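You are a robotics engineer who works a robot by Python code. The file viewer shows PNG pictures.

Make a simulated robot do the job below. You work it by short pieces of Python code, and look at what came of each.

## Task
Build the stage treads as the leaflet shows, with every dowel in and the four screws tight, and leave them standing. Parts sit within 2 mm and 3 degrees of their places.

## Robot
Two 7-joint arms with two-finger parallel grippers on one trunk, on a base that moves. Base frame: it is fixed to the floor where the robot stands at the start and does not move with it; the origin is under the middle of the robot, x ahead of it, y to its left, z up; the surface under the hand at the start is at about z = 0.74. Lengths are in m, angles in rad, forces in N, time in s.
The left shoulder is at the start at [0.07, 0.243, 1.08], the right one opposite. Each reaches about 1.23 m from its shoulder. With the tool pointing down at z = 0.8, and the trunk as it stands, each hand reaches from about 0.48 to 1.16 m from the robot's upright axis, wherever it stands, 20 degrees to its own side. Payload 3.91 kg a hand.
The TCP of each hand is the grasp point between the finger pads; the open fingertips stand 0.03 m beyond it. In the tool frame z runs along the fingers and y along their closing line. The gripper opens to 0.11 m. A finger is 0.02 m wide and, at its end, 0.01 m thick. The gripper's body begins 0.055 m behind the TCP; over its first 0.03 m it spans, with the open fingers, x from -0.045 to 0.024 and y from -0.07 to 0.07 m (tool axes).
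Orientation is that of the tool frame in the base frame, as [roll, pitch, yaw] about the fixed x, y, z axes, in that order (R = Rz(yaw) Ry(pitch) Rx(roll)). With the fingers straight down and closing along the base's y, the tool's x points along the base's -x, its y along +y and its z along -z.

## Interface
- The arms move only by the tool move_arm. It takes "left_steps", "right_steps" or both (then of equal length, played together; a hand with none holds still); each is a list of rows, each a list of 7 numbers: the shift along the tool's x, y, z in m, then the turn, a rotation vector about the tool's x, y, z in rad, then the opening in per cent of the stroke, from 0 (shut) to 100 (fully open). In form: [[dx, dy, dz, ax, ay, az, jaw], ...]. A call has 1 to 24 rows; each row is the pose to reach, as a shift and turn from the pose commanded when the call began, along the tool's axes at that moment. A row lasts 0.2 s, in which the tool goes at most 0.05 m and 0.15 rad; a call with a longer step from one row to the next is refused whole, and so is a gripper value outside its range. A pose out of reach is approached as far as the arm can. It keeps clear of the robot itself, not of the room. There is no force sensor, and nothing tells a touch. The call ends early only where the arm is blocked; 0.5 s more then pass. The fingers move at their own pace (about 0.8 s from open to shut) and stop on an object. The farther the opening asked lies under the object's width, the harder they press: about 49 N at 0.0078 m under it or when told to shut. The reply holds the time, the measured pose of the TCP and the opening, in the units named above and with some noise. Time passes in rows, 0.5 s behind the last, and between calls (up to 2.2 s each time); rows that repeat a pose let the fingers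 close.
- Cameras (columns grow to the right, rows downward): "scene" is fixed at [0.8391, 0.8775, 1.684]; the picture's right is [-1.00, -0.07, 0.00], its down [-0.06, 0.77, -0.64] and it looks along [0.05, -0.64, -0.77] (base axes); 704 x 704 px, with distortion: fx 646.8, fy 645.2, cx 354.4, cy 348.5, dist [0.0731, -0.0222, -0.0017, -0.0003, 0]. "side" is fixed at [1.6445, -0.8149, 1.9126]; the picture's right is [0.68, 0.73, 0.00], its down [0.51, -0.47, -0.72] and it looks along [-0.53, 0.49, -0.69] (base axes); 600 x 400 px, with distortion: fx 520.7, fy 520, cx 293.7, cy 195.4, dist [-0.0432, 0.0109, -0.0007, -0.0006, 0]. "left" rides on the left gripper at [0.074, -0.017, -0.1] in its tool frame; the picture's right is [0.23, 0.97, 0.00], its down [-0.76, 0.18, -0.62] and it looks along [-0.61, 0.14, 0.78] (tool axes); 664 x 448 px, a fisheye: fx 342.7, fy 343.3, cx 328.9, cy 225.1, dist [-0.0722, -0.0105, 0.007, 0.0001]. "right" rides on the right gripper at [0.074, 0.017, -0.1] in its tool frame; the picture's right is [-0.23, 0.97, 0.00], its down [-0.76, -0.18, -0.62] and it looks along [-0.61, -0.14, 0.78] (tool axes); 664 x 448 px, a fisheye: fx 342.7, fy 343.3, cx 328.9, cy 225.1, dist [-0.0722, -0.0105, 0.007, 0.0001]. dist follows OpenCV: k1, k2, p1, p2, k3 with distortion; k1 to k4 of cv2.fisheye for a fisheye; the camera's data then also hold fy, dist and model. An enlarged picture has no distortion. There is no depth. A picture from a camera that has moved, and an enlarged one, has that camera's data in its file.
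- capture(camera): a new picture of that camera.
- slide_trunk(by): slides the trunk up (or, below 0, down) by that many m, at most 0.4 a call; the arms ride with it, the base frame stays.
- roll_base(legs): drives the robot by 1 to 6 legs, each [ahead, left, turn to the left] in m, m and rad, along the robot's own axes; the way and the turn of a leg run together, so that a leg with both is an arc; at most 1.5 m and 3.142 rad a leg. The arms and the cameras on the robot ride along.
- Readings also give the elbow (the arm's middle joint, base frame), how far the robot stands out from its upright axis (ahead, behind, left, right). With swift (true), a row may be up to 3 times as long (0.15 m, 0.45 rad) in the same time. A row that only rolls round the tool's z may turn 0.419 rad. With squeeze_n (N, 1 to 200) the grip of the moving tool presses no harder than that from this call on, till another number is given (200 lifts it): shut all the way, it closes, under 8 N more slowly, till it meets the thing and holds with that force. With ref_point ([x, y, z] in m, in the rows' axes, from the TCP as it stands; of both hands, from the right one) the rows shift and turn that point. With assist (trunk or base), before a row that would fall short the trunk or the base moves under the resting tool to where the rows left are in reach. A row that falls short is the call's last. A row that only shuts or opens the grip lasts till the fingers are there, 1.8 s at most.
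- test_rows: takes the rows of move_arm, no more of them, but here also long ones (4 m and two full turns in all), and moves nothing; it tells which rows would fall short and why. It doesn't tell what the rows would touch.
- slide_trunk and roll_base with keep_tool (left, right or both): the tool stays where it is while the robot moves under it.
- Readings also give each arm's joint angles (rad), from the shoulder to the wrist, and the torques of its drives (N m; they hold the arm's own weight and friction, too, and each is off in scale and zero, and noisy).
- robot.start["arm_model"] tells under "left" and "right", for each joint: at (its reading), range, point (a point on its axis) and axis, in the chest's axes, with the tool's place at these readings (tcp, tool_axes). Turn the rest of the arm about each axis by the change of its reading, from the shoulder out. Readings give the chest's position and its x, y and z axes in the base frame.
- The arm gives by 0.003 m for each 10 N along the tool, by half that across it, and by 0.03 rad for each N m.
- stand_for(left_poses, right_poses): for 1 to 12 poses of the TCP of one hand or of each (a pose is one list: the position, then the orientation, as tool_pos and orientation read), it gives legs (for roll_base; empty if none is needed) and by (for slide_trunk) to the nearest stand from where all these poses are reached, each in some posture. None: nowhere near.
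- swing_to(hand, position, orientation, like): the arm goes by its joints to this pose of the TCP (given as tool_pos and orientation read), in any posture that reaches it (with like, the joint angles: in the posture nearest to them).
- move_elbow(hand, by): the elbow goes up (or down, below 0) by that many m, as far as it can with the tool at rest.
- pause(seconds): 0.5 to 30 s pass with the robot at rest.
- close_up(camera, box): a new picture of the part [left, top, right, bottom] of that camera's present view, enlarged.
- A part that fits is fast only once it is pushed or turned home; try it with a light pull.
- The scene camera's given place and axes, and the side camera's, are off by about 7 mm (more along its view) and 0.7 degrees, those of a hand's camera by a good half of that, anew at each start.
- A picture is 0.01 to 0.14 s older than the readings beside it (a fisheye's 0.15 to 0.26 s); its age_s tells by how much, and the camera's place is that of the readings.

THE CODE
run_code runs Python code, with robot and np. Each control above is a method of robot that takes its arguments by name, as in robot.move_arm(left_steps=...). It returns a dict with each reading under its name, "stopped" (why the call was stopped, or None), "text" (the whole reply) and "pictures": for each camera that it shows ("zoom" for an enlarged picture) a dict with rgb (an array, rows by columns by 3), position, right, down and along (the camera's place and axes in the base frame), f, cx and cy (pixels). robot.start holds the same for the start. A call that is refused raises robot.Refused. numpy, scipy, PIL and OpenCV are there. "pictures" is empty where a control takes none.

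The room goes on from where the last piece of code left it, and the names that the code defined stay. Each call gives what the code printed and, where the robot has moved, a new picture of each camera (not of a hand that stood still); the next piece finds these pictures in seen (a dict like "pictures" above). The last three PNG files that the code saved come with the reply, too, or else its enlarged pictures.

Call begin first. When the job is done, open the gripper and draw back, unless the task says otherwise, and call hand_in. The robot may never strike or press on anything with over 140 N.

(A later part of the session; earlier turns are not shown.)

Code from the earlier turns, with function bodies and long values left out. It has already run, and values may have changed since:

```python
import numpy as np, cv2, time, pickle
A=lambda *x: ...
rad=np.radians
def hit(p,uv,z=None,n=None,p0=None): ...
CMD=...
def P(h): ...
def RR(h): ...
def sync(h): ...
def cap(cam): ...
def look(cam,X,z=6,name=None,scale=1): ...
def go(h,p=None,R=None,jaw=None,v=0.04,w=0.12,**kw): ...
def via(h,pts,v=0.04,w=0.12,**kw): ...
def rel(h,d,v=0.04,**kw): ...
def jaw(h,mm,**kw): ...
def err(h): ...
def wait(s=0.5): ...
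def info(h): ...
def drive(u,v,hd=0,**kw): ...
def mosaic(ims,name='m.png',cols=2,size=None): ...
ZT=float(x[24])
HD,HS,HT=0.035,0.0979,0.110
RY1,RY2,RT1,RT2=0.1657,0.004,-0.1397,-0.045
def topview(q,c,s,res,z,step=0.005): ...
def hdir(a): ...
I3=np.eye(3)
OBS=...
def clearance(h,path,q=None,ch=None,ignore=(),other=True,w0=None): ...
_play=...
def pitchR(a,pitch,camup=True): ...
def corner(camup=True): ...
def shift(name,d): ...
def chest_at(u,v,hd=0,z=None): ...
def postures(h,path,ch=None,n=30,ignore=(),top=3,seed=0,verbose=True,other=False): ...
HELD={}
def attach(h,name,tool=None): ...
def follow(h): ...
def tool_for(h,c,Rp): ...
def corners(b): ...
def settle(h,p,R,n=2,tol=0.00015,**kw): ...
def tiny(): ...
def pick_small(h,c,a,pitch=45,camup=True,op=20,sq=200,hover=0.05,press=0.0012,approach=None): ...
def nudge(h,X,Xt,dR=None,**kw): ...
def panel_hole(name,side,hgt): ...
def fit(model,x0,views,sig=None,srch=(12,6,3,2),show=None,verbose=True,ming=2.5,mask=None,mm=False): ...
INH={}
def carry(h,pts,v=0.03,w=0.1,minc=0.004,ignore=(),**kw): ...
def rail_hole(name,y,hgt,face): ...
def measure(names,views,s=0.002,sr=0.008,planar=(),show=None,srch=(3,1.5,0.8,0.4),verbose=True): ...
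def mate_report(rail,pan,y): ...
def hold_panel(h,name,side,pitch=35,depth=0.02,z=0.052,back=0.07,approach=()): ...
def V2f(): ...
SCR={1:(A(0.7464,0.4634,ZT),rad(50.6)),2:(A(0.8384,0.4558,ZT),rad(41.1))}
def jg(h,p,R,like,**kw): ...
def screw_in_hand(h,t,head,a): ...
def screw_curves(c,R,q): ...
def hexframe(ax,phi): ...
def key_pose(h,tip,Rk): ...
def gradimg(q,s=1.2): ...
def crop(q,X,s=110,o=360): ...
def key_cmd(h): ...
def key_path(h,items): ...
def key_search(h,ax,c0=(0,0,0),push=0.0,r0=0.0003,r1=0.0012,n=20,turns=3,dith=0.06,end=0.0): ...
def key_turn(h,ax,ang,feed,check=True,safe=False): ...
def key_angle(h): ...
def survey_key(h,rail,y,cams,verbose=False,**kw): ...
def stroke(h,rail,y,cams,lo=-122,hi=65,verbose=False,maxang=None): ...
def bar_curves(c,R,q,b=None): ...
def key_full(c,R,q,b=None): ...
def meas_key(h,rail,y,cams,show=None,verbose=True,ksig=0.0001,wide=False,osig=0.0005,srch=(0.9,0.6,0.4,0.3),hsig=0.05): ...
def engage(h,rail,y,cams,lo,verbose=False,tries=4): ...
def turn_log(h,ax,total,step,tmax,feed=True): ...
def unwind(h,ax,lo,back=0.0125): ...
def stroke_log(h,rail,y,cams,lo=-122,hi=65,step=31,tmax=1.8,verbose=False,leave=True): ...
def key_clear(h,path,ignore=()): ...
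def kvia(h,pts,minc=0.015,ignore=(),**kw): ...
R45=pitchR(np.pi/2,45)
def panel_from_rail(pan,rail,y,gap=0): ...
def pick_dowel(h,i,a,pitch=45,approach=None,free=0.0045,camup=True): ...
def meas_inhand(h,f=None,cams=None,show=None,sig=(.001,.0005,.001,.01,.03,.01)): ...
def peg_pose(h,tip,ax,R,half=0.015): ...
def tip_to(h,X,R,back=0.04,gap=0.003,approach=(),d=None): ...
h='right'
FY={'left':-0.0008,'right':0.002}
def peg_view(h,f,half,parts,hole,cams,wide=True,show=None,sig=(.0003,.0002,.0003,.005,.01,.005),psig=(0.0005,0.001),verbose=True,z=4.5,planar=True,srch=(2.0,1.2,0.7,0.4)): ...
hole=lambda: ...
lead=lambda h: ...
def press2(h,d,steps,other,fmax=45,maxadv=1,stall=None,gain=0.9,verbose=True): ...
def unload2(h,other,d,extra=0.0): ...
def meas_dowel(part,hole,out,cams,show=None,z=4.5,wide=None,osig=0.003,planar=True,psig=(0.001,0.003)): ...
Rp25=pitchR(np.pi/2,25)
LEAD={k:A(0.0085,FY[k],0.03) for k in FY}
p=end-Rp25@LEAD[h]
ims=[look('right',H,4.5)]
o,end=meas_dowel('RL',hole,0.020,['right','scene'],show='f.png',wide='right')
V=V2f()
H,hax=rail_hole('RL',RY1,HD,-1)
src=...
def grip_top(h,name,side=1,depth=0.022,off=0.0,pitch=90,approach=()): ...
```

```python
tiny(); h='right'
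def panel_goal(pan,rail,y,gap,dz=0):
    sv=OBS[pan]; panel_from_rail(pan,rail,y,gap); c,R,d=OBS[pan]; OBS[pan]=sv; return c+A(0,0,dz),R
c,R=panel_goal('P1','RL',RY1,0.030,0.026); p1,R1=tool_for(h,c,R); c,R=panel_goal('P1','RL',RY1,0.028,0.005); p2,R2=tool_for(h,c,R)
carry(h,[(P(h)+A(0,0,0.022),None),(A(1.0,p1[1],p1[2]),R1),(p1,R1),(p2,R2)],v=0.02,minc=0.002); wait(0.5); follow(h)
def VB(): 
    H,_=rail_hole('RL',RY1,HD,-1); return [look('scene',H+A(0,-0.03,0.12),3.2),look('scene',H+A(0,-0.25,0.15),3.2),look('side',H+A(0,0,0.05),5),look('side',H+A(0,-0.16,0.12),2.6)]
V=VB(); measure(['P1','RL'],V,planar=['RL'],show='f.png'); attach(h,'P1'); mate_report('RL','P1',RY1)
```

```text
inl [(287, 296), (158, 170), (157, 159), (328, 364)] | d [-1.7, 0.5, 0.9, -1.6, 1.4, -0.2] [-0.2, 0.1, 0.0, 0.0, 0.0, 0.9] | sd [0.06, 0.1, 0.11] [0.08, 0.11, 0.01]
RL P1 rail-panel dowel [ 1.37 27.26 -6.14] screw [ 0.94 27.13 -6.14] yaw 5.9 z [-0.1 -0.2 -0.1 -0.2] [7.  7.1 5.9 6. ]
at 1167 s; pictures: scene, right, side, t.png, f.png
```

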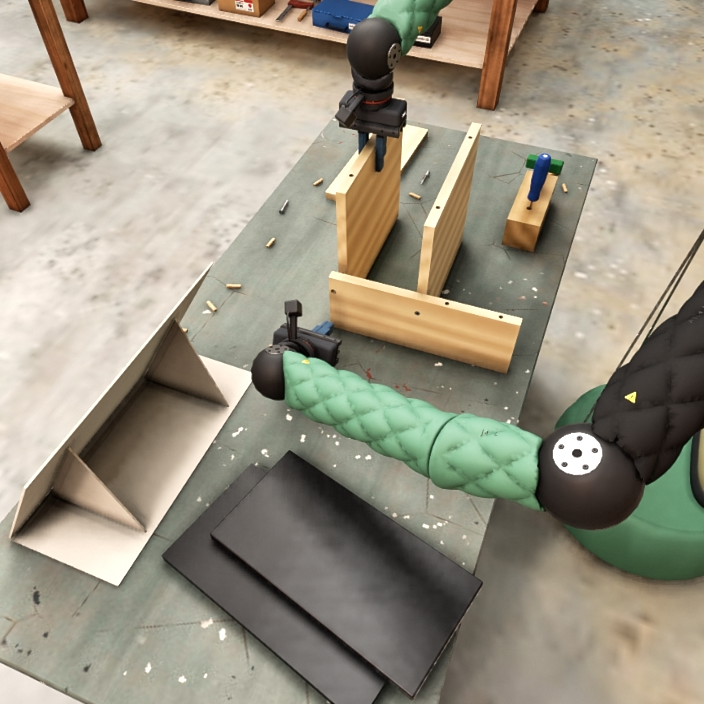

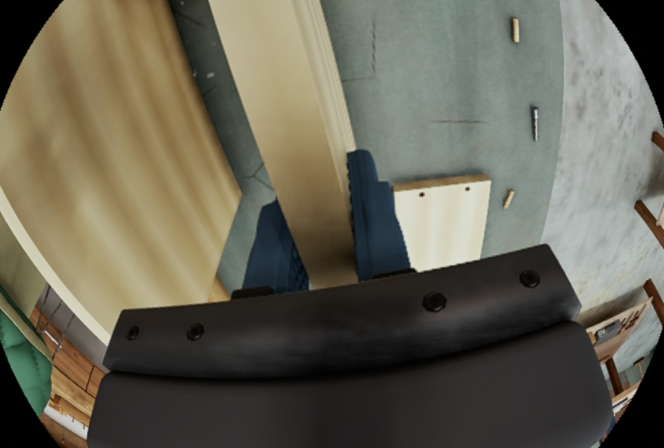

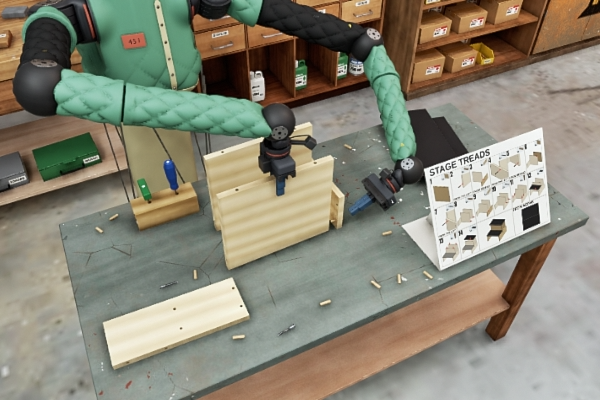

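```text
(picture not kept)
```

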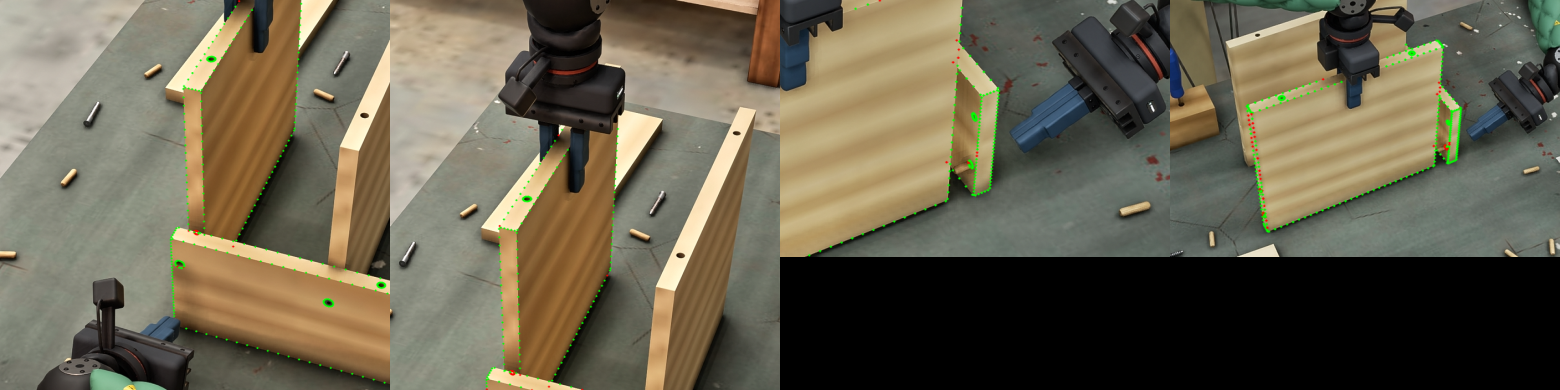

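```python
tiny()
src='''
def panel_goal(pan,rail,y,gap,dz=0):
    sv=OBS[pan]; panel_from_rail(pan,rail,y,gap); c,R,d=OBS[pan]; OBS[pan]=sv; return c+A(0,0,dz),R
def part_nudge(h,name,c,R,v=0.005):
    c0,R0,_=OBS[name]; nudge(h,c0,c,R@R0.T,v=v); follow(h)
lead=lambda h:P(h)+RR(h)@A(0.0096,0,0.03)
def back_to(h,X,d,gap=0.0005):
    for i in range(2): rel(h,(A(X)-A(d)*gap)-lead(h),v=0.012,safe=False)
'''
exec(src); open('/workdir/runs/start0/lib3.py','a').write(src)
O,oax=rail_hole('RL',RY1-0.004,HD+0.003,1); back_to('left',O,oax,0.0005)
for dz,gap in((0.002,0.022),(0.0005,0.0195)):
    part_nudge(h,'P1',*panel_goal('P1','RL',RY1,gap,dz)); V=VB(); measure(['P1','RL'],V,s=0.001,sr=0.004,planar=['RL']); attach(h,'P1'); mate_report('RL','P1',RY1)
H,hax=rail_hole('RL',RY1,HD,-1); mosaic([crop(look('side',H,6),H,90,500),look('left',H,1.5)],'m.png',2,500)
```

```text
inl [(272, 274), (154, 155), (157, 161), (334, 367)] | d [1.0, -0.6, 0.2, -1.7, -0.1, -0.2] [-0.0, -0.0, 0.0, 0.0, 0.0, 0.0] | sd [0.06, 0.1, 0.11] [0.08, 0.11, 0.01]
RL P1 rail-panel dowel [-0.95 22.73 -1.  ] screw [-0.92 22.75 -1.  ] yaw -2.9 z [-0.1 -0.2 -0.1 -0.2] [1.2 1.2 0.8 0.8]
inl [(273, 273), (152, 153), (154, 159), (329, 360)] | d [0.4, -0.9, -0.6, 0.0, -0.0, 0.3] [-0.0, -0.0, 0.0, 0.0, 0.0, 0.0] | sd [0.06, 0.1, 0.11] [0.08, 0.11, 0.01]
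RL P1 rail-panel dowel [ 0.14 19.57 -2.11] screw [ 0.16 19.59 -2.11] yaw -3.2 z [-0.1 -0.2 -0.1 -0.2] [2.2 2.2 1.9 1.9]
at 1171 s; pictures: scene, right, left, side, t.png, m.png
```

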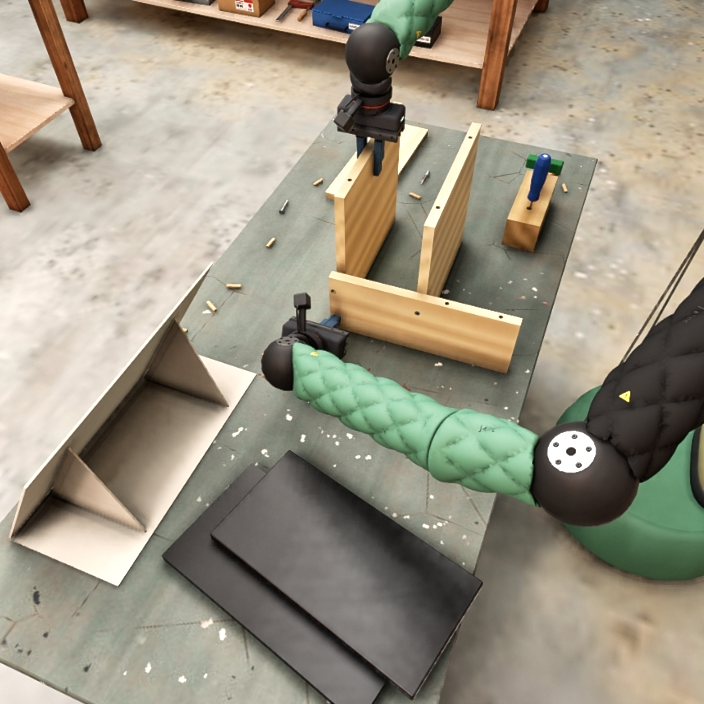

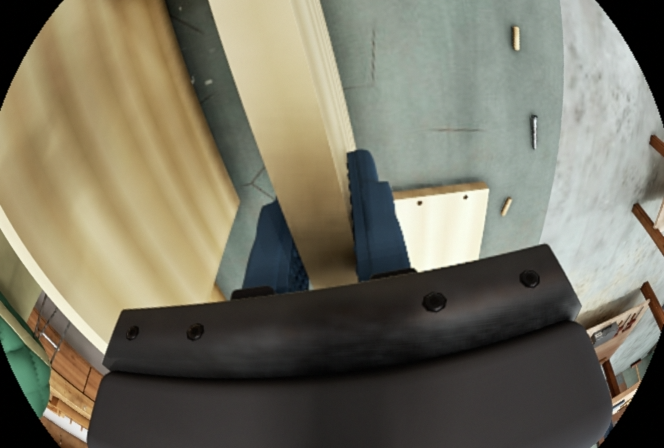

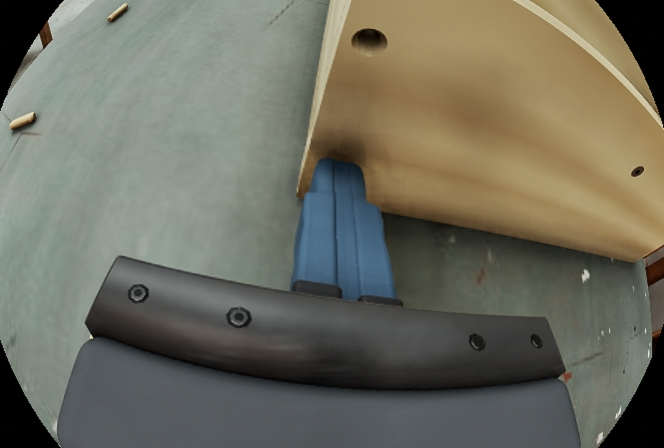

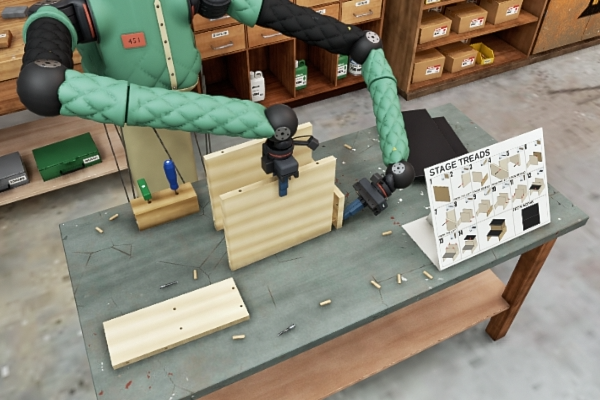

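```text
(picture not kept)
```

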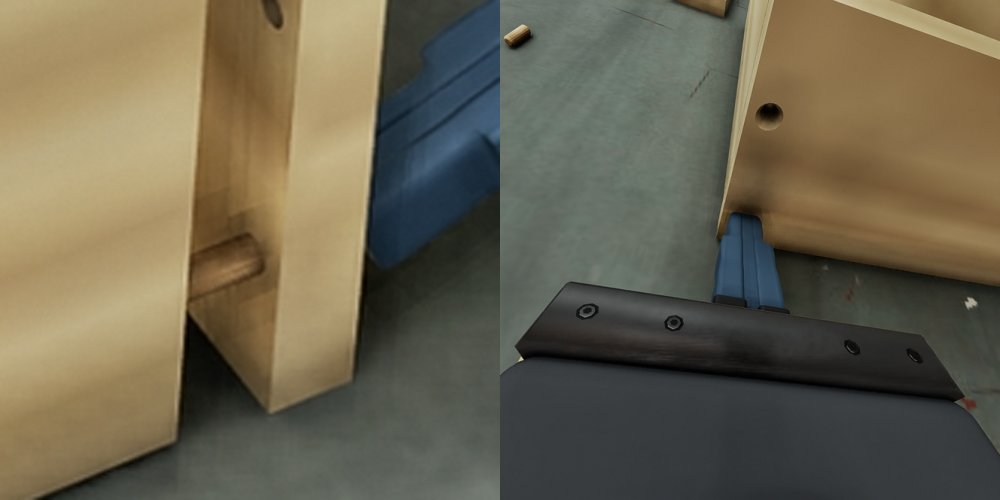

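```python
tiny()
def mp(): 
    follow(h); V=VB(); measure(['P1','RL'],V,s=0.001,sr=0.004,planar=['RL'],verbose=False); attach(h,'P1'); mate_report('RL','P1',RY1)
rel(h,[0,0,-0.0025],safe=False); mp()
for gap in(0.017,0.0145,0.012):
    c,R=panel_goal('P1','RL',RY1,gap,-0.0003); part_nudge(h,'P1',c,R,v=0.002); mp(); print(err(h))
```

```text
RL P1 rail-panel dowel [ 0.9  19.99 -0.25] screw [ 0.95 19.97 -0.25] yaw -3.2 z [-0.1 -0.2 -0.1 -0.2] [0.6 0.6 0.1 0. ]
RL P1 rail-panel dowel [ 1.48 18.1  -0.24] screw [ 1.29 18.03 -0.24] yaw -5.3 z [-0.1 -0.2 -0.1 -0.2] [0.8 0.9 0.  0.1]
(array([-2.024 ,  0.105 ,  2.1335]), array([-1.3122,  7.8782,  6.3699]))
RL P1 rail-panel dowel [-0.44 14.11 -0.18] screw [-0.73 14.09 -0.18] yaw 2.5 z [-0.1 -0.2 -0.1 -0.2] [ 0.5  0.6 -0.1  0. ]
(array([ 0.1099, -0.2056,  0.8085]), array([-2.3595, 12.9122,  5.6791]))
RL P1 rail-panel dowel [-0.31 13.94 -0.3 ] screw [-0.26 13.85 -0.3 ] yaw 2.7 z [-0.1 -0.2 -0.1 -0.2] [1.1 1.  0.1 0.1]
(array([-0.9884, -1.3534,  3.7963]), array([-2.5523, 10.2745,  2.218 ]))
at 1174 s; pictures: scene, right, side, t.png
```

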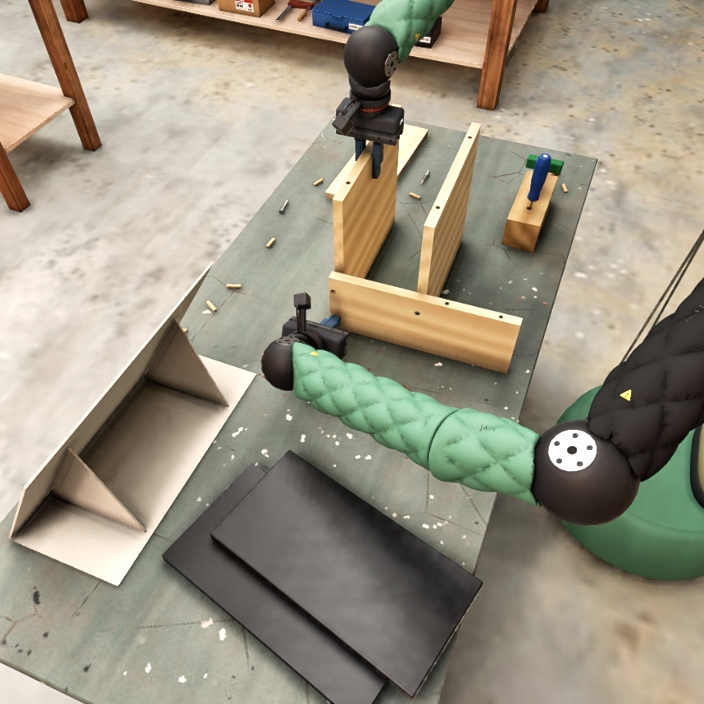

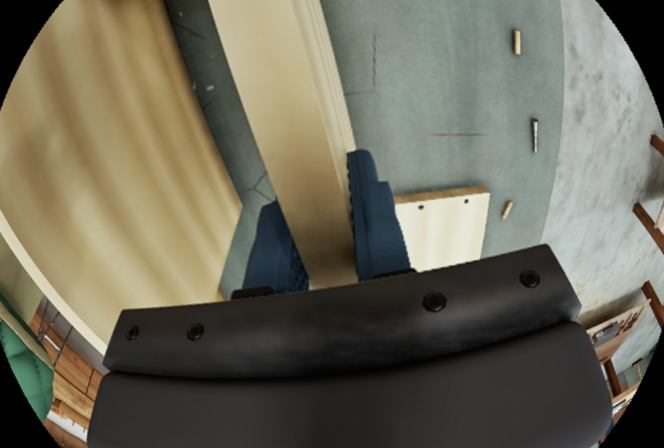

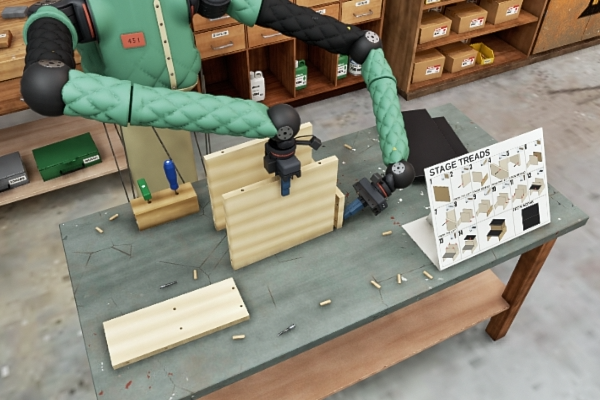

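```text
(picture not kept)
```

```python
tiny()
sync(h); jaw(h,21,safe=False); jaw(h,45,safe=False); HELD.pop(h); rel(h,[0,0,0.085],v=0.02,touch=['P1'])
measure(['P1','RL'],VB(),s=0.001,sr=0.004,planar=['RL'],verbose=False); mate_report('RL','P1',RY1)
X,d=panel_hole('P1',-1,0.043); Rr=pitchR(np.arctan2(d[1],d[0]),25)
tip_to(h,X,Rr,gap=0.003,approach=[([0.90,-0.15,1.08],pitchR(np.pi/2,60),0),([0.905,-0.2,0.92],pitchR(np.pi/2,35))]); info(h)
press2(h,d,[0.003]*14,'left',fmax=42)
def mr(): measure(['P1','RL'],VB(),s=0.002,sr=0.008,planar=['RL'],verbose=False,srch=(5,3,1.5,0.8,0.4)); mate_report('RL','P1',RY1); print(fit.inl)
oa=press2.log[-1][2]; shift('RL',d*oa); panel_from_rail('P1','RL',RY1,0.001); mr()
```

```text
RL P1 rail-panel dowel [-0.43 13.89 -0.14] screw [-0.37 13.91 -0.14] yaw 3.6 z [-0.1 -0.2 -0.1 -0.2] [ 0.3  0.3 -0.1 -0.1]
right p [ 0.9119 -0.088   0.7876] z [-0.016  0.906 -0.423] x [-0.008  0.423  0.906] w 0.2 err [1.5 0.  1.2] [-1. -1. -8.] q [ 1.06  0.7  -1.48  1.58 -0.8   0.67 -1.42] elb [ 0.58 -0.62  1.01]
3:0.3/-0.0(3,1N) 6:0.4/-0.0(8,0N) 9:3.3/-0.2(15,2N) 12:5.5/1.8(15,3N) 15:8.2/2.0(19,6N) 18:9.0/1.9(22,9N) 21:11.8/1.9(27,14N) 24:12.3/1.9(31,16N) 27:13.6/1.9(33,22N) 30:15.5/1.8(37,27N) 33:17.5/1.9(42,28N) 36:17.9/1.9(44,30N) lateral [ 2.1  0.  -1. ]
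RL P1 rail-panel dowel [-0.23  0.27 -0.1 ] screw [-0.17  0.28 -0.1 ] yaw 4.2 z [-0.1 -0.2 -0.1 -0.2] [ 0.3  0.3 -0.1 -0.1]
[(263, 263), (183, 191), (118, 128), (288, 313)]
at 1189 s; pictures: scene, right, side, t.png
```

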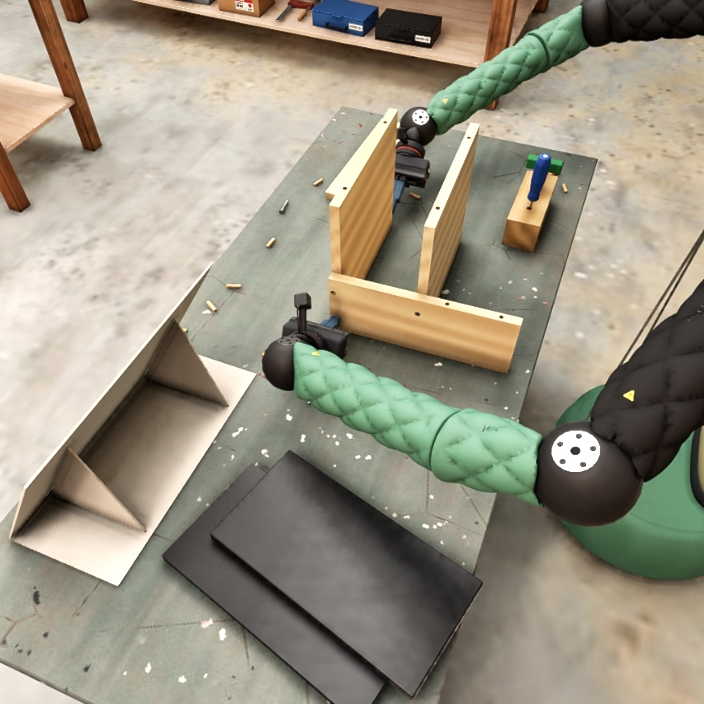

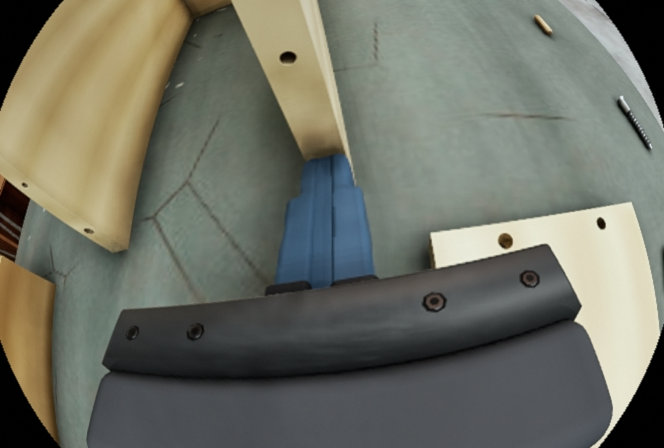

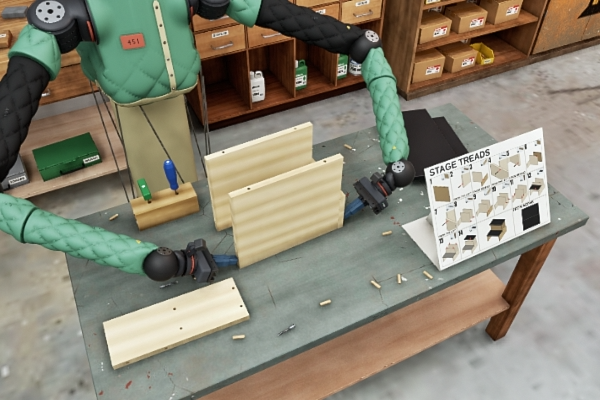

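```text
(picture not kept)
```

```python
tiny()
_play({h:[(CMD[h][0]+d*0.003,CMD[h][1],None)],'left':[(CMD['left'][0]-d*0.002,CMD['left'][1],None)]},check=False); mr()
unload2(h,'left',d,extra=0.005); print(err(h),err('left')); rel(h,-d*0.02,safe=False); rel('left',d*0.02,safe=False); mr()
panel_from_rail('P2','RL',RY2); measure(['P1','P2','RL'],V2f(),s=0.001,sr=0.004,planar=['RL']); mate_report('RL','P1',RY1); mate_report('RL','P2',RY2)
print(panel_hole('P1',-1,HD)[0]-panel_hole('P2',-1,HD)[0], rail_hole('RL',RY1,HS,1))
H,hax=rail_hole('RL',RY1,HD,-1); mosaic([look('side',H+A(0,0,0.03),6),look('left',rail_hole('RL',RY1,HS,1)[0],4)],'m.png',2,600)
```

```text
RL P1 rail-panel dowel [-0.08 -0.   -0.23] screw [-0.05  0.06 -0.23] yaw 4.9 z [-0.1 -0.2 -0.1 -0.2] [0.2 0.2 0.  0. ]
[(260, 262), (188, 192), (124, 127), (295, 312)]
(array([-2.5575,  1.0868,  0.5492]), array([-4.9381,  0.3003,  0.8444])) (array([ 0.4818,  3.2455, -1.7276]), array([-1.0777, -2.1861, -3.2754]))
RL P1 rail-panel dowel [-0.03 -0.01 -0.22] screw [-0.01  0.05 -0.22] yaw 4.9 z [-0.1 -0.2 -0.1 -0.2] [0.2 0.2 0.  0. ]
[(266, 269), (187, 192), (123, 126), (303, 336)]
inl [(469, 471), (420, 447)] | d [0.2, -0.2, 0.0, -0.9, -0.5, 0.6] [-0.1, 0.1, 0.1, 1.1, -3.2, 0.1] [0.2, -0.0, 0.0, 0.0, 0.0, -0.8] | sd [0.1, 0.15, 0.13] [0.08, 0.1, 0.12] [0.07, 0.08, 0.01]
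RL P1 rail-panel dowel [-0.05  0.13 -0.11] screw [-0.    0.14 -0.11] yaw 3.4 z [-0.1 -0.2 -0.1 -0.2] [ 0.4  0.4 -0.1 -0.1]
RL P2 rail-panel dowel [-0.03 -0.23 -0.23] screw [ 0.17 -0.17 -0.23] yaw -0.9 z [-0.1 -0.2 -0.1 -0.2] [0.3 0.2 0.1 0. ]
[0.1602 0.0046 0.0001] (array([0.901 , 0.3026, 0.8371]), array([ 0.0309, -0.9995,  0.0015]))
at 1192 s; pictures: scene, right, left, side, t.png, m.png
```

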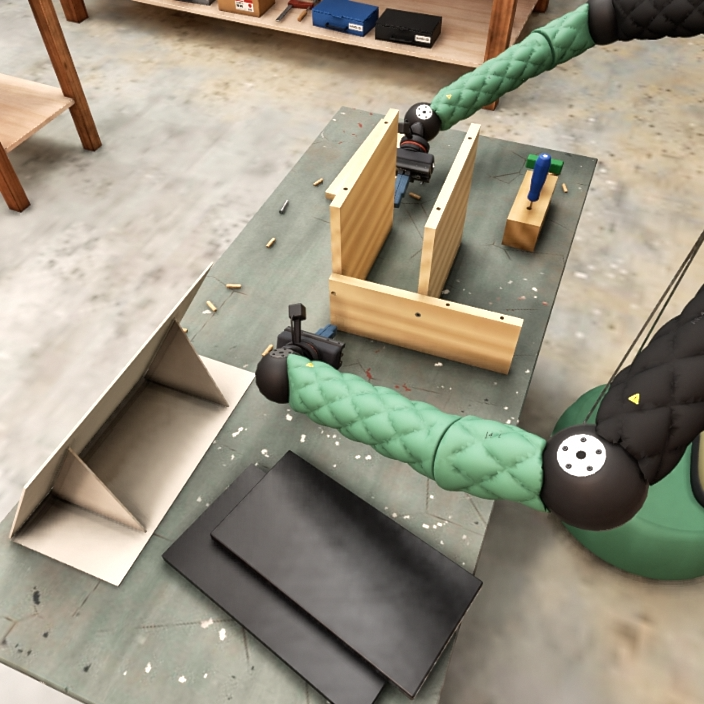

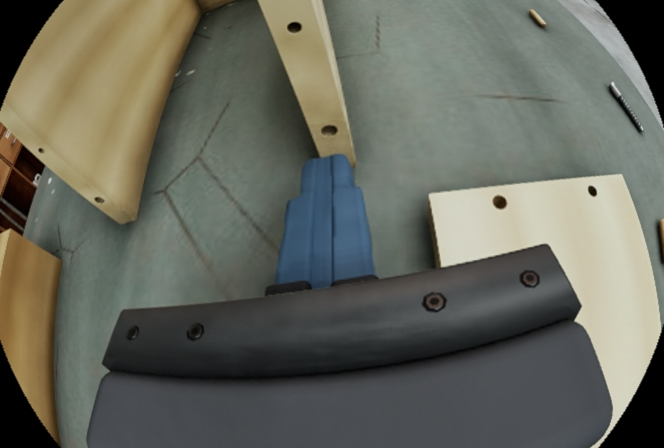

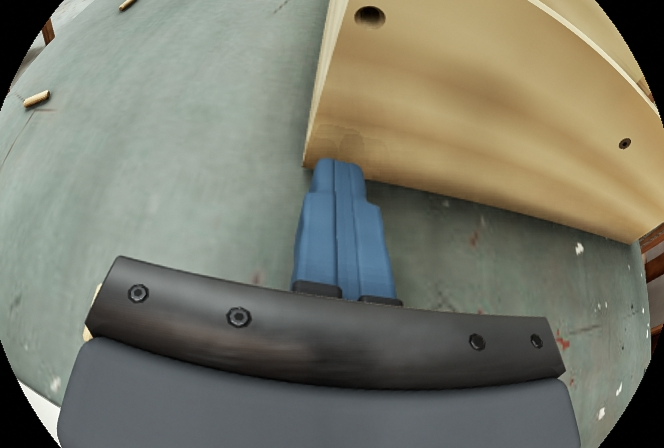

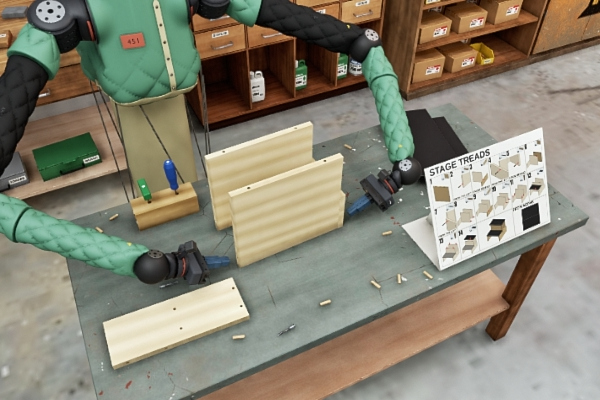

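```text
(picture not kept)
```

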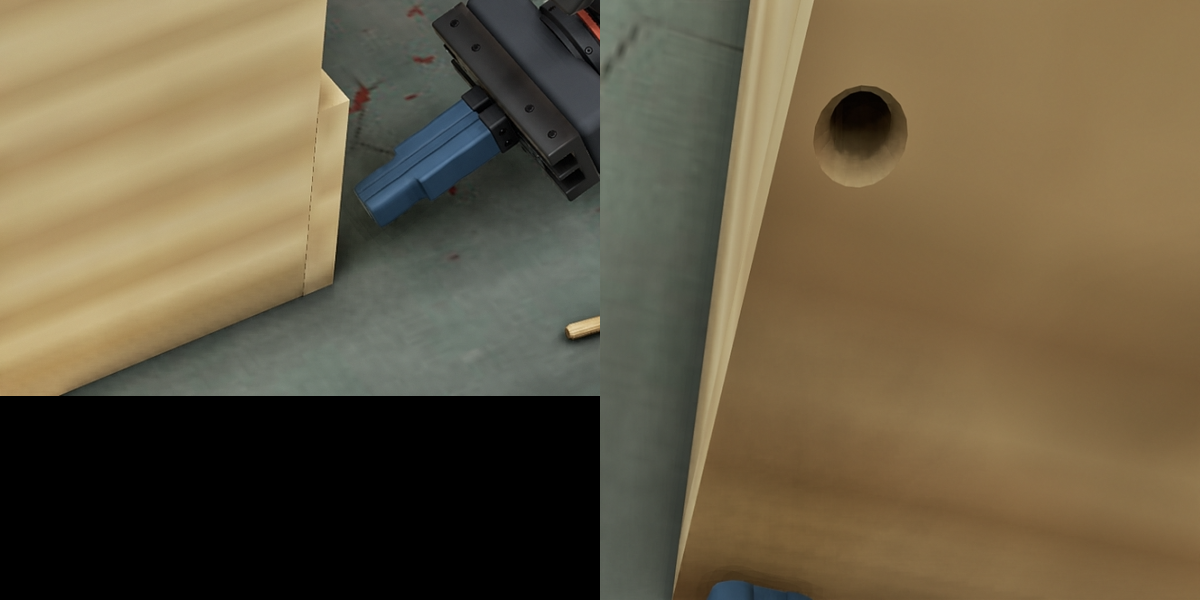

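```python
tiny()
via('left',[([0.88,0.42,0.86],None),([0.80,0.50,1.0],pitchR(-np.pi/2,45))])
print(SCR)
ims=[]
for c in((0.857,0.472),(1.153,-0.01),(0.887,-0.24)):
    for cam in('scene','side'): ims.append(topview(look(cam,[*c,ZT],6),c,0.08,0.0002,ZT+0.004))
mosaic(ims[::2]+ims[1::2],'m.png',3)
for nm,hd,a in(('A',A(0.8384,0.4558,ZT),41.1),('B',A(1.153,0.015,ZT),-90)):
    R=pitchR(rad(a),55); pg=hd+hdir(rad(a))*0.012-R@corner()
    for b in((0.134,-0.05),(0.134,0.12),(0.134,0.3),(0.03,0.2)):
        print(nm,b); postures('left',[(pg,R,18)],chest_at(*b),top=2,n=15)
```

```text
{1: (array([0.7464, 0.4634, 0.7394]), np.float64(0.8831366015091308)), 2: (array([0.8384, 0.4558, 0.7394]), np.float64(0.7173303225696694))}
A (0.134, -0.05)
 1.65 [ 0.18  0.85 -0.33  1.93  0.31 -1.5  -1.97] -> [ 0.17  0.86 -0.32  1.95  0.32 -1.51 -1.96] marg 0.50 j6 j6 1.51 clr 0.057 self 0.21 jump 0.00
 1.65 [ 0.79  1.19 -1.22  1.93  0.54 -1.29 -1.51] -> [ 0.79  1.2  -1.21  1.95  0.54 -1.3  -1.51] marg 0.57 j4 j6 1.30 clr 0.057 self 0.28 jump 0.00
A (0.134, 0.12)
 1.65 [ 1.34  0.95 -1.9   1.99  0.62 -1.4  -1.11] -> [ 1.35  0.96 -1.9   2.02  0.62 -1.41 -1.11] marg 0.50 j4 j6 1.41 clr 0.057 self 0.29 jump 0.00
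 1.63 [ 0.95  0.97 -1.42  1.99  0.51 -1.53 -1.31] -> [ 0.95  0.98 -1.41  2.02  0.51 -1.54 -1.31] marg 0.47 j6 j6 1.54 clr 0.057 self 0.28 jump 0.00
A (0.134, 0.3)
 1.65 [ 1.47  0.6  -2.05  1.95  0.77 -1.49 -0.84] -> [ 1.47  0.61 -2.05  1.97  0.77 -1.5  -0.84] marg 0.50 j6 j6 1.50 clr 0.057 self 0.29 jump 0.00
 1.53 [ 1.25  0.66 -1.78  1.95  0.65 -1.62 -0.99] -> [ 1.25  0.67 -1.78  1.97  0.65 -1.64 -0.99] marg 0.37 j6 j6 1.64 clr 0.057 self 0.29 jump 0.00
A (0.03, 0.2)
 1.65 [ 1.42  0.72 -1.94  1.75  0.75 -1.35 -1.11] -> [ 1.42  0.73 -1.94  1.78  0.75 -1.37 -1.11] marg 0.62 j3 j6 1.37 clr 0.057 self 0.30 jump 0.00
 1.65 [ 1.13  0.75 -1.55  1.75  0.6  -1.5  -1.3 ] -> [ 1.13  0.76 -1.55  1.78  0.6  -1.51 -1.3 ] marg 0.49 j6 j6 1.51 clr 0.057 self 0.28 jump 0.00
B (0.134, -0.05)
 0.82 [ 1.34  0.28 -1.77  0.75  2.24 -1.02  1.77] -> [ 1.35  0.31 -1.77  0.8   2.24 -1.    1.8 ] marg 0.63 j5 j6 1.00 clr -0.048 self 0.27 jump 0.00
 0.80 [ 1.31  0.28 -1.71  0.75 -0.96  1.03 -1.36] -> [ 1.32  0.31 -1.71  0.8  -0.97  1.02 -1.33] marg 0.71 j2 j6 1.02 clr -0.050 self 0.27 jump 0.00
B (0.134, 0.12)
 0.76 [ 1.2   0.01 -1.31  0.55 -1.39  1.12 -1.24] -> [ 1.2   0.05 -1.32  0.62 -1.4   1.11 -1.19] marg 0.45 j2 j6 1.11 clr -0.049 self 0.23 jump 0.00
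 0.73 [ 1.15 -0.   -1.12  0.55  1.56 -1.17  1.91] -> [ 1.14  0.03 -1.13  0.62  1.55 -1.17  1.95] marg 0.43 j2 j6 1.17 clr -0.050 self 0.23 jump 0.00
B (0.134, 0.3)
 none
B (0.03, 0.2)
 none
at 1195 s; pictures: scene, left, side, t.png, m.png
```

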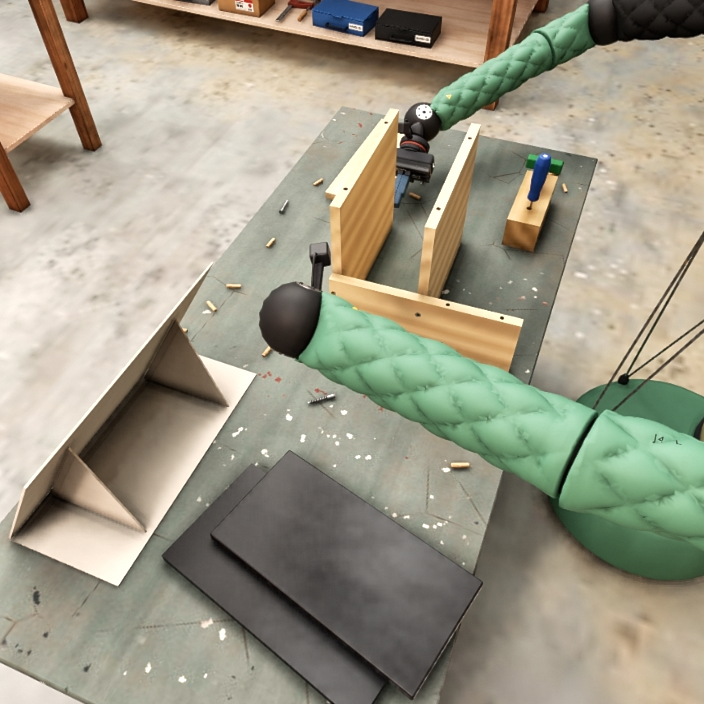

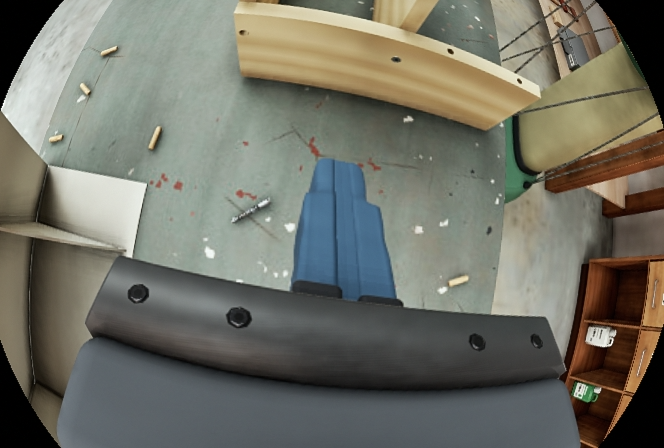

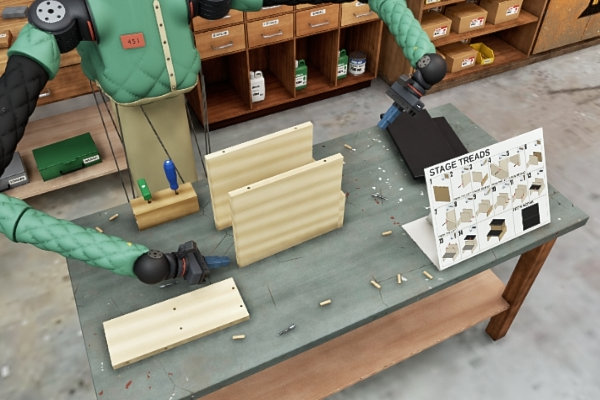

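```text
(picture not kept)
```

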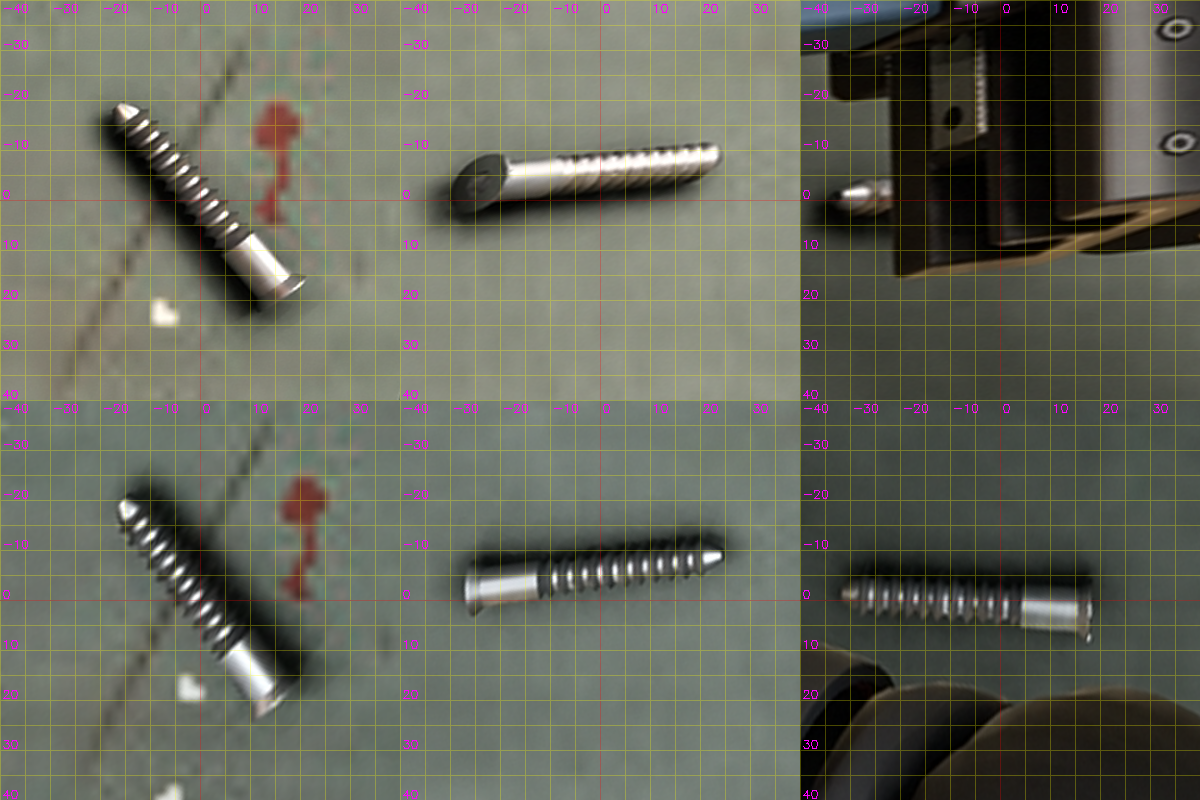

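```python
tiny()
SCR[3]=(A(1.155,0.0155,ZT),rad(-82)); SCR[4]=(A(0.8855,-0.2575,ZT),rad(87))
O,ax=rail_hole('RL',RY1,HS,1)
def stroke_path(h,O,ax,out,lo=-122,hi=65):
    return [key_pose(h,O-ax*out,hexframe(ax,a+30))+(68.5,) for a in np.linspace(lo,hi,8)]
Hh,hx=panel_hole('P1',-1,0.052); Rh=pitchR(np.arctan2(hx[1],hx[0]),35)
for b in((0.134,-0.05),(0.134,0.05),(0.134,0.12),(0.134,0.2)):
    print(b)
    for out in(0.038,0): postures('left',stroke_path('left',O,ax,out),chest_at(*b),top=1,n=10)
    postures('right',[(Hh+hx*0.02,Rh,17)],chest_at(*b),top=1,n=10,ignore=['P1'])
w,qs=clearance('left',stroke_path('left',O,ax,0.038),A(0.7,1.07,-1.15,1.5,-0.4,1.08,0.1),chest_at(0.134,0.05)); print({k:v for k,v in w.items() if v[0]<0.05})
```

```text
(0.134, -0.05)
 0.78 [ 0.7   1.05 -0.97  1.18 -0.29  1.47  0.21] -> [ 0.43  0.82 -0.31  1.17 -0.69  1.65 -2.79] marg 0.21 j7 j6 1.46 clr 0.012 self 0.24 jump 0.44
 0.81 [ 0.69  1.04 -0.97  1.25 -0.3   1.4   0.23] -> [ 0.41  0.79 -0.29  1.24 -0.72  1.59 -2.77] marg 0.24 j7 j6 1.39 clr 0.012 self 0.23 jump 0.44
 1.68 [ 0.89  0.56 -1.19  1.58 -1.39  0.87 -0.98] -> [ 0.89  0.56 -1.19  1.6  -1.4   0.87 -0.96] marg 0.91 j4 j6 0.87 clr 0.101 self 0.25 jump 0.00
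(0.134, 0.05)
 0.84 [ 0.68  1.02 -0.97  1.35 -0.32  1.29  0.24] -> [ 0.37  0.74 -0.28  1.34 -0.77  1.5  -2.72] marg 0.28 j7 j6 1.28 clr 0.010 self 0.22 jump 0.43
 0.86 [ 0.67  1.   -0.97  1.4  -0.34  1.23  0.26] -> [ 0.36  0.7  -0.28  1.39 -0.81  1.46 -2.69] marg 0.31 j7 j6 1.22 clr 0.007 self 0.21 jump 0.43
 1.68 [ 1.18  0.74 -1.62  1.6  -0.92  0.68 -1.27] -> [ 1.19  0.75 -1.62  1.62 -0.93  0.68 -1.25] marg 0.89 j4 j6 0.68 clr 0.101 self 0.28 jump 0.00
(0.134, 0.12)
 0.79 [ 0.67  0.98 -0.97  1.44 -0.36  1.17  0.28] -> [ 0.35  0.67 -0.28  1.43 -0.84  1.43 -2.67] marg 0.33 j7 j6 1.16 clr -0.005 self 0.21 jump 0.43
 0.81 [ 0.67  0.95 -0.97  1.47 -0.38  1.12  0.3 ] -> [ 0.35  0.63 -0.28  1.47 -0.89  1.39 -2.64] marg 0.36 j7 j6 1.11 clr -0.005 self 0.20 jump 0.42
 1.68 [ 1.14  0.83 -1.57  1.6  -0.88  0.76 -1.36] -> [ 1.15  0.84 -1.57  1.62 -0.89  0.75 -1.34] marg 0.89 j4 j6 0.75 clr 0.101 self 0.28 jump 0.00
(0.134, 0.2)
 0.82 [ 0.89  0.97 -1.32  1.51 -0.17  1.01  0.15] -> [ 0.45  0.76 -0.57  1.51 -0.68  1.2  -2.76] marg 0.24 j7 j6 1.00 clr 0.011 self 0.23 jump 0.42
 0.85 [ 0.89  0.94 -1.32  1.54 -0.19  0.95  0.16] -> [ 0.44  0.71 -0.57  1.53 -0.74  1.16 -2.72] marg 0.28 j7 j6 0.94 clr 0.010 self 0.22 jump 0.41
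 1.68 [ 1.11  0.92 -1.52  1.57 -0.83  0.85 -1.46] -> [ 1.12  0.93 -1.52  1.59 -0.84  0.85 -1.44] marg 0.92 j4 j6 0.85 clr 0.101 self 0.28 jump 0.00
{('arm', 'table'): (0.0444, 6), ('hand', 'table'): (0.0206, 0), ('finger', 'table'): (0.0432, 7), ('hand', 'leaflet'): (-0.0024, 2), ('finger', 'leaflet'): (0.0416, 5), ('arm', 'T1'): (0.0116, 5), ('hand', 'T1'): (0.0119, 4), ('arm', 'T2'): (0.0265, 6), ('hand', 'T2'): (0.0262, 6)}
at 1195 s; pictures: t.png
```

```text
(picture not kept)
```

```python
tiny()
q=cap('scene'); b1=hit(q,(227,405),ZT+0.003); t1=hit(q,(175,320),n=A(0,1,0),p0=b1); b2=hit(q,(146,531),ZT+0.003); t2=hit(q,(69,449),n=A(0,1,0),p0=b2); c1=hit(q,(255,372),ZT); c2=hit(q,(120,585),ZT); tp=hit(q,(210,263),n=A(0,1,0),p0=c1)
print(b1,t1,b2,t2,c1,c2,tp)
rel('right',[0,-0.14,0.05],touch='all'); drive(0.134,0.07)
hold_panel('right','P1',-1)
```

```text
[1.0073 0.5438 0.7424] [1.0645 0.5438 0.9407] [1.0065 0.7959 0.7424] [1.0668 0.7959 0.9424] [0.9971 0.4569 0.7394] [0.9959 0.878  0.7394] [1.0418 0.4569 0.9941]
base [ 0.1298  0.0704 -0.0038]
right p [ 0.9099 -0.0193  0.7909] z [-0.023  0.817 -0.576] x [-0.018  0.576  0.817] w 17.6 err [0. 0. 0.] [0. 0. 0.] q [ 1.14  0.77 -1.56  1.62 -0.96  0.72 -1.26] elb [ 0.58 -0.52  1.05]
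at 1202 s; pictures: scene, right, left, side, t.png
```

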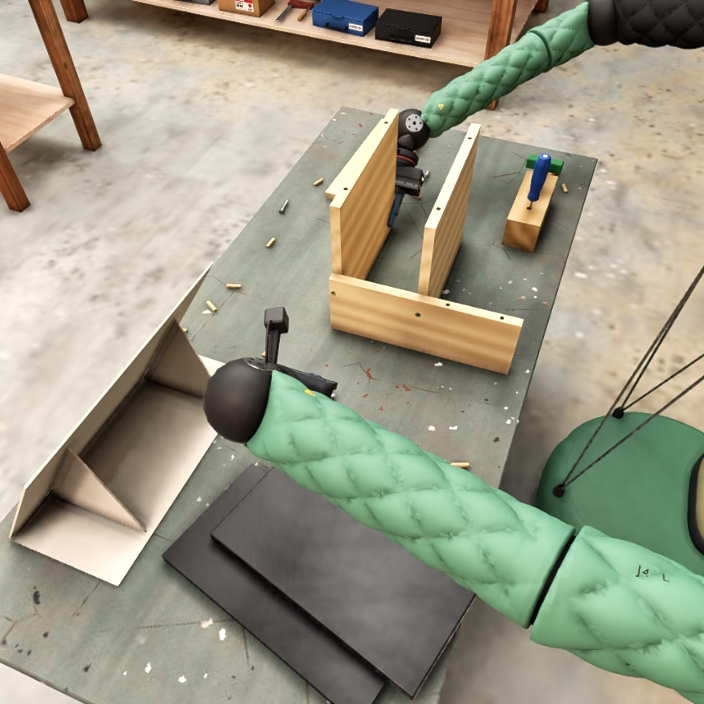

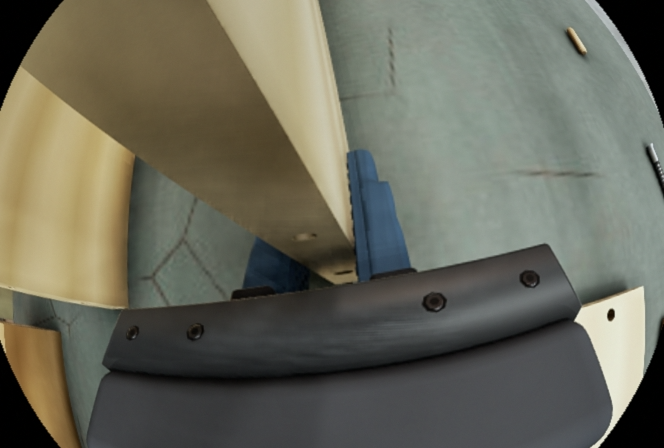

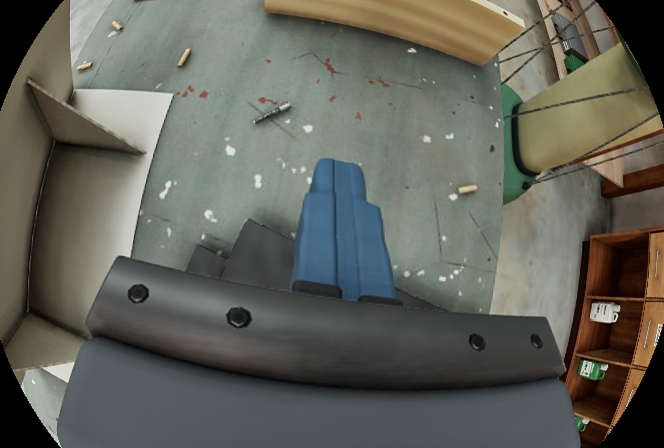

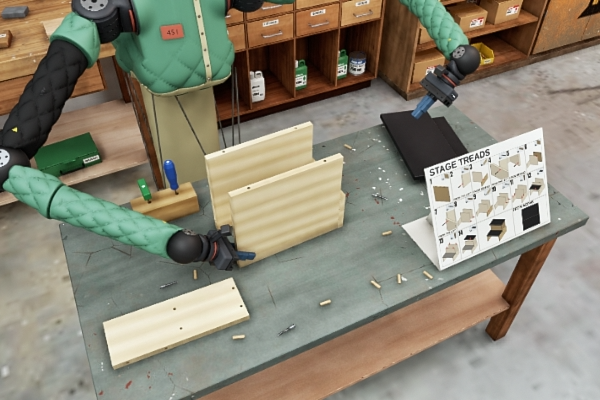

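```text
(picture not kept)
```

```python
tiny(); h='left'
OBS['leaflet']=(A(1.105,0.668,0.889),I3,(0.17,0.43,0.3)); OBS['leafbase']=(A(1.093,0.668,0.762),I3,(0.196,0.425,0.045))
hd,a=SCR[2]; R=pitchR(a,55); c=hd+hdir(a)*0.012; pg=A(c[0],c[1],ZT)-R@corner()
go(h,[0.80,0.52,0.98]); info(h)
jg(h,pg+A(0,0,0.15),R,A(0.95,1.05,-1.35,1.95,0.52,-1.4,-1.4)); info(h)
t=pick_small(h,c,a,55); screw_in_hand(h,t,hd,a); print(INH[h]); info(h)
meas_inhand(h,screw_curves,[h,'side'],show='f.png')
```

```text
left p [0.8018 0.5192 0.9794] z [-0.001 -0.707 -0.707] x [ 0.001 -0.707  0.707] w 0.0 err [ 1.8 -0.8 -0.6] [ 3.  0. -0.] q [ 1.01  1.38 -1.13  1.85 -0.95  1.19 -1.3 ] elb [0.33 0.84 1.16]
left p [0.8428 0.4593 0.9189] z [ 0.433  0.379 -0.818] x [0.616 0.538 0.575] w 0.0 err [ 2.2  1.6 -0.3] [ 2. -1.  1.] q [ 1.46  1.13 -1.74  2.13  0.78 -1.5  -1.31] elb [0.47 0.79 1.19]
advance [np.float64(0.3), np.float64(0.3), np.float64(0.5)] lag 2.5
grip 4.8 4.8
(array([ 0.0016, -0.0008,  0.0375]), array([0.7997, 0.    , 0.6004]))
left p [0.8408 0.4576 0.8022] z [ 0.429  0.377 -0.821] x [0.617 0.541 0.571] w 4.8 err [-0.2  0.4  1.5] [-1.  3.  5.] q [ 1.35  1.08 -1.84  2.05  0.63 -1.39 -1.2 ] elb [0.49 0.77 1.15]
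inl [(0, 0), (0, 0)] | d [0.0, 0.0, 0.0, 0.0, 0.0, 0.0] [0.0, 0.0, 0.0, 0.0, 0.0, 0.0] | sd [1.0, 0.5, 1.0] [0.8, 0.8, 0.8]
inhand [ 1.64 -0.8  37.52] [0.8 0.  0.6]
at 1215 s; pictures: scene, left, side, t.png, f.png
```

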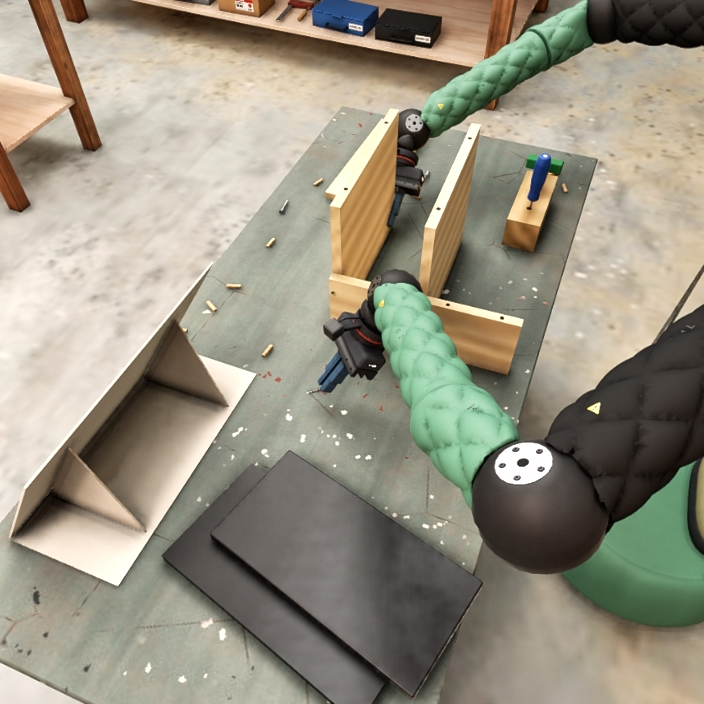

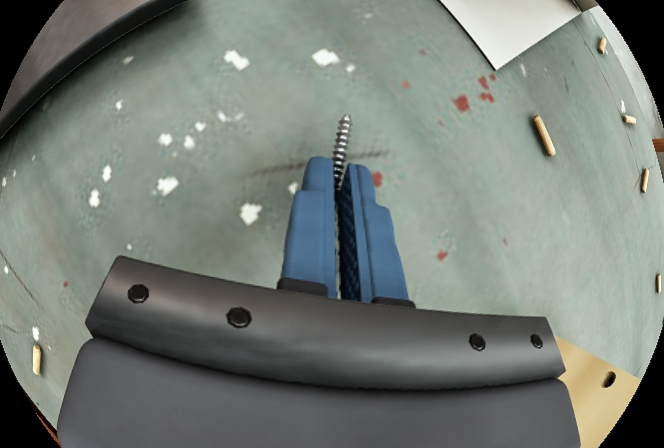

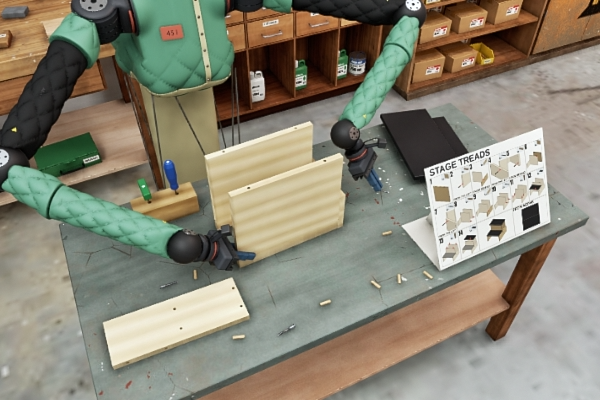

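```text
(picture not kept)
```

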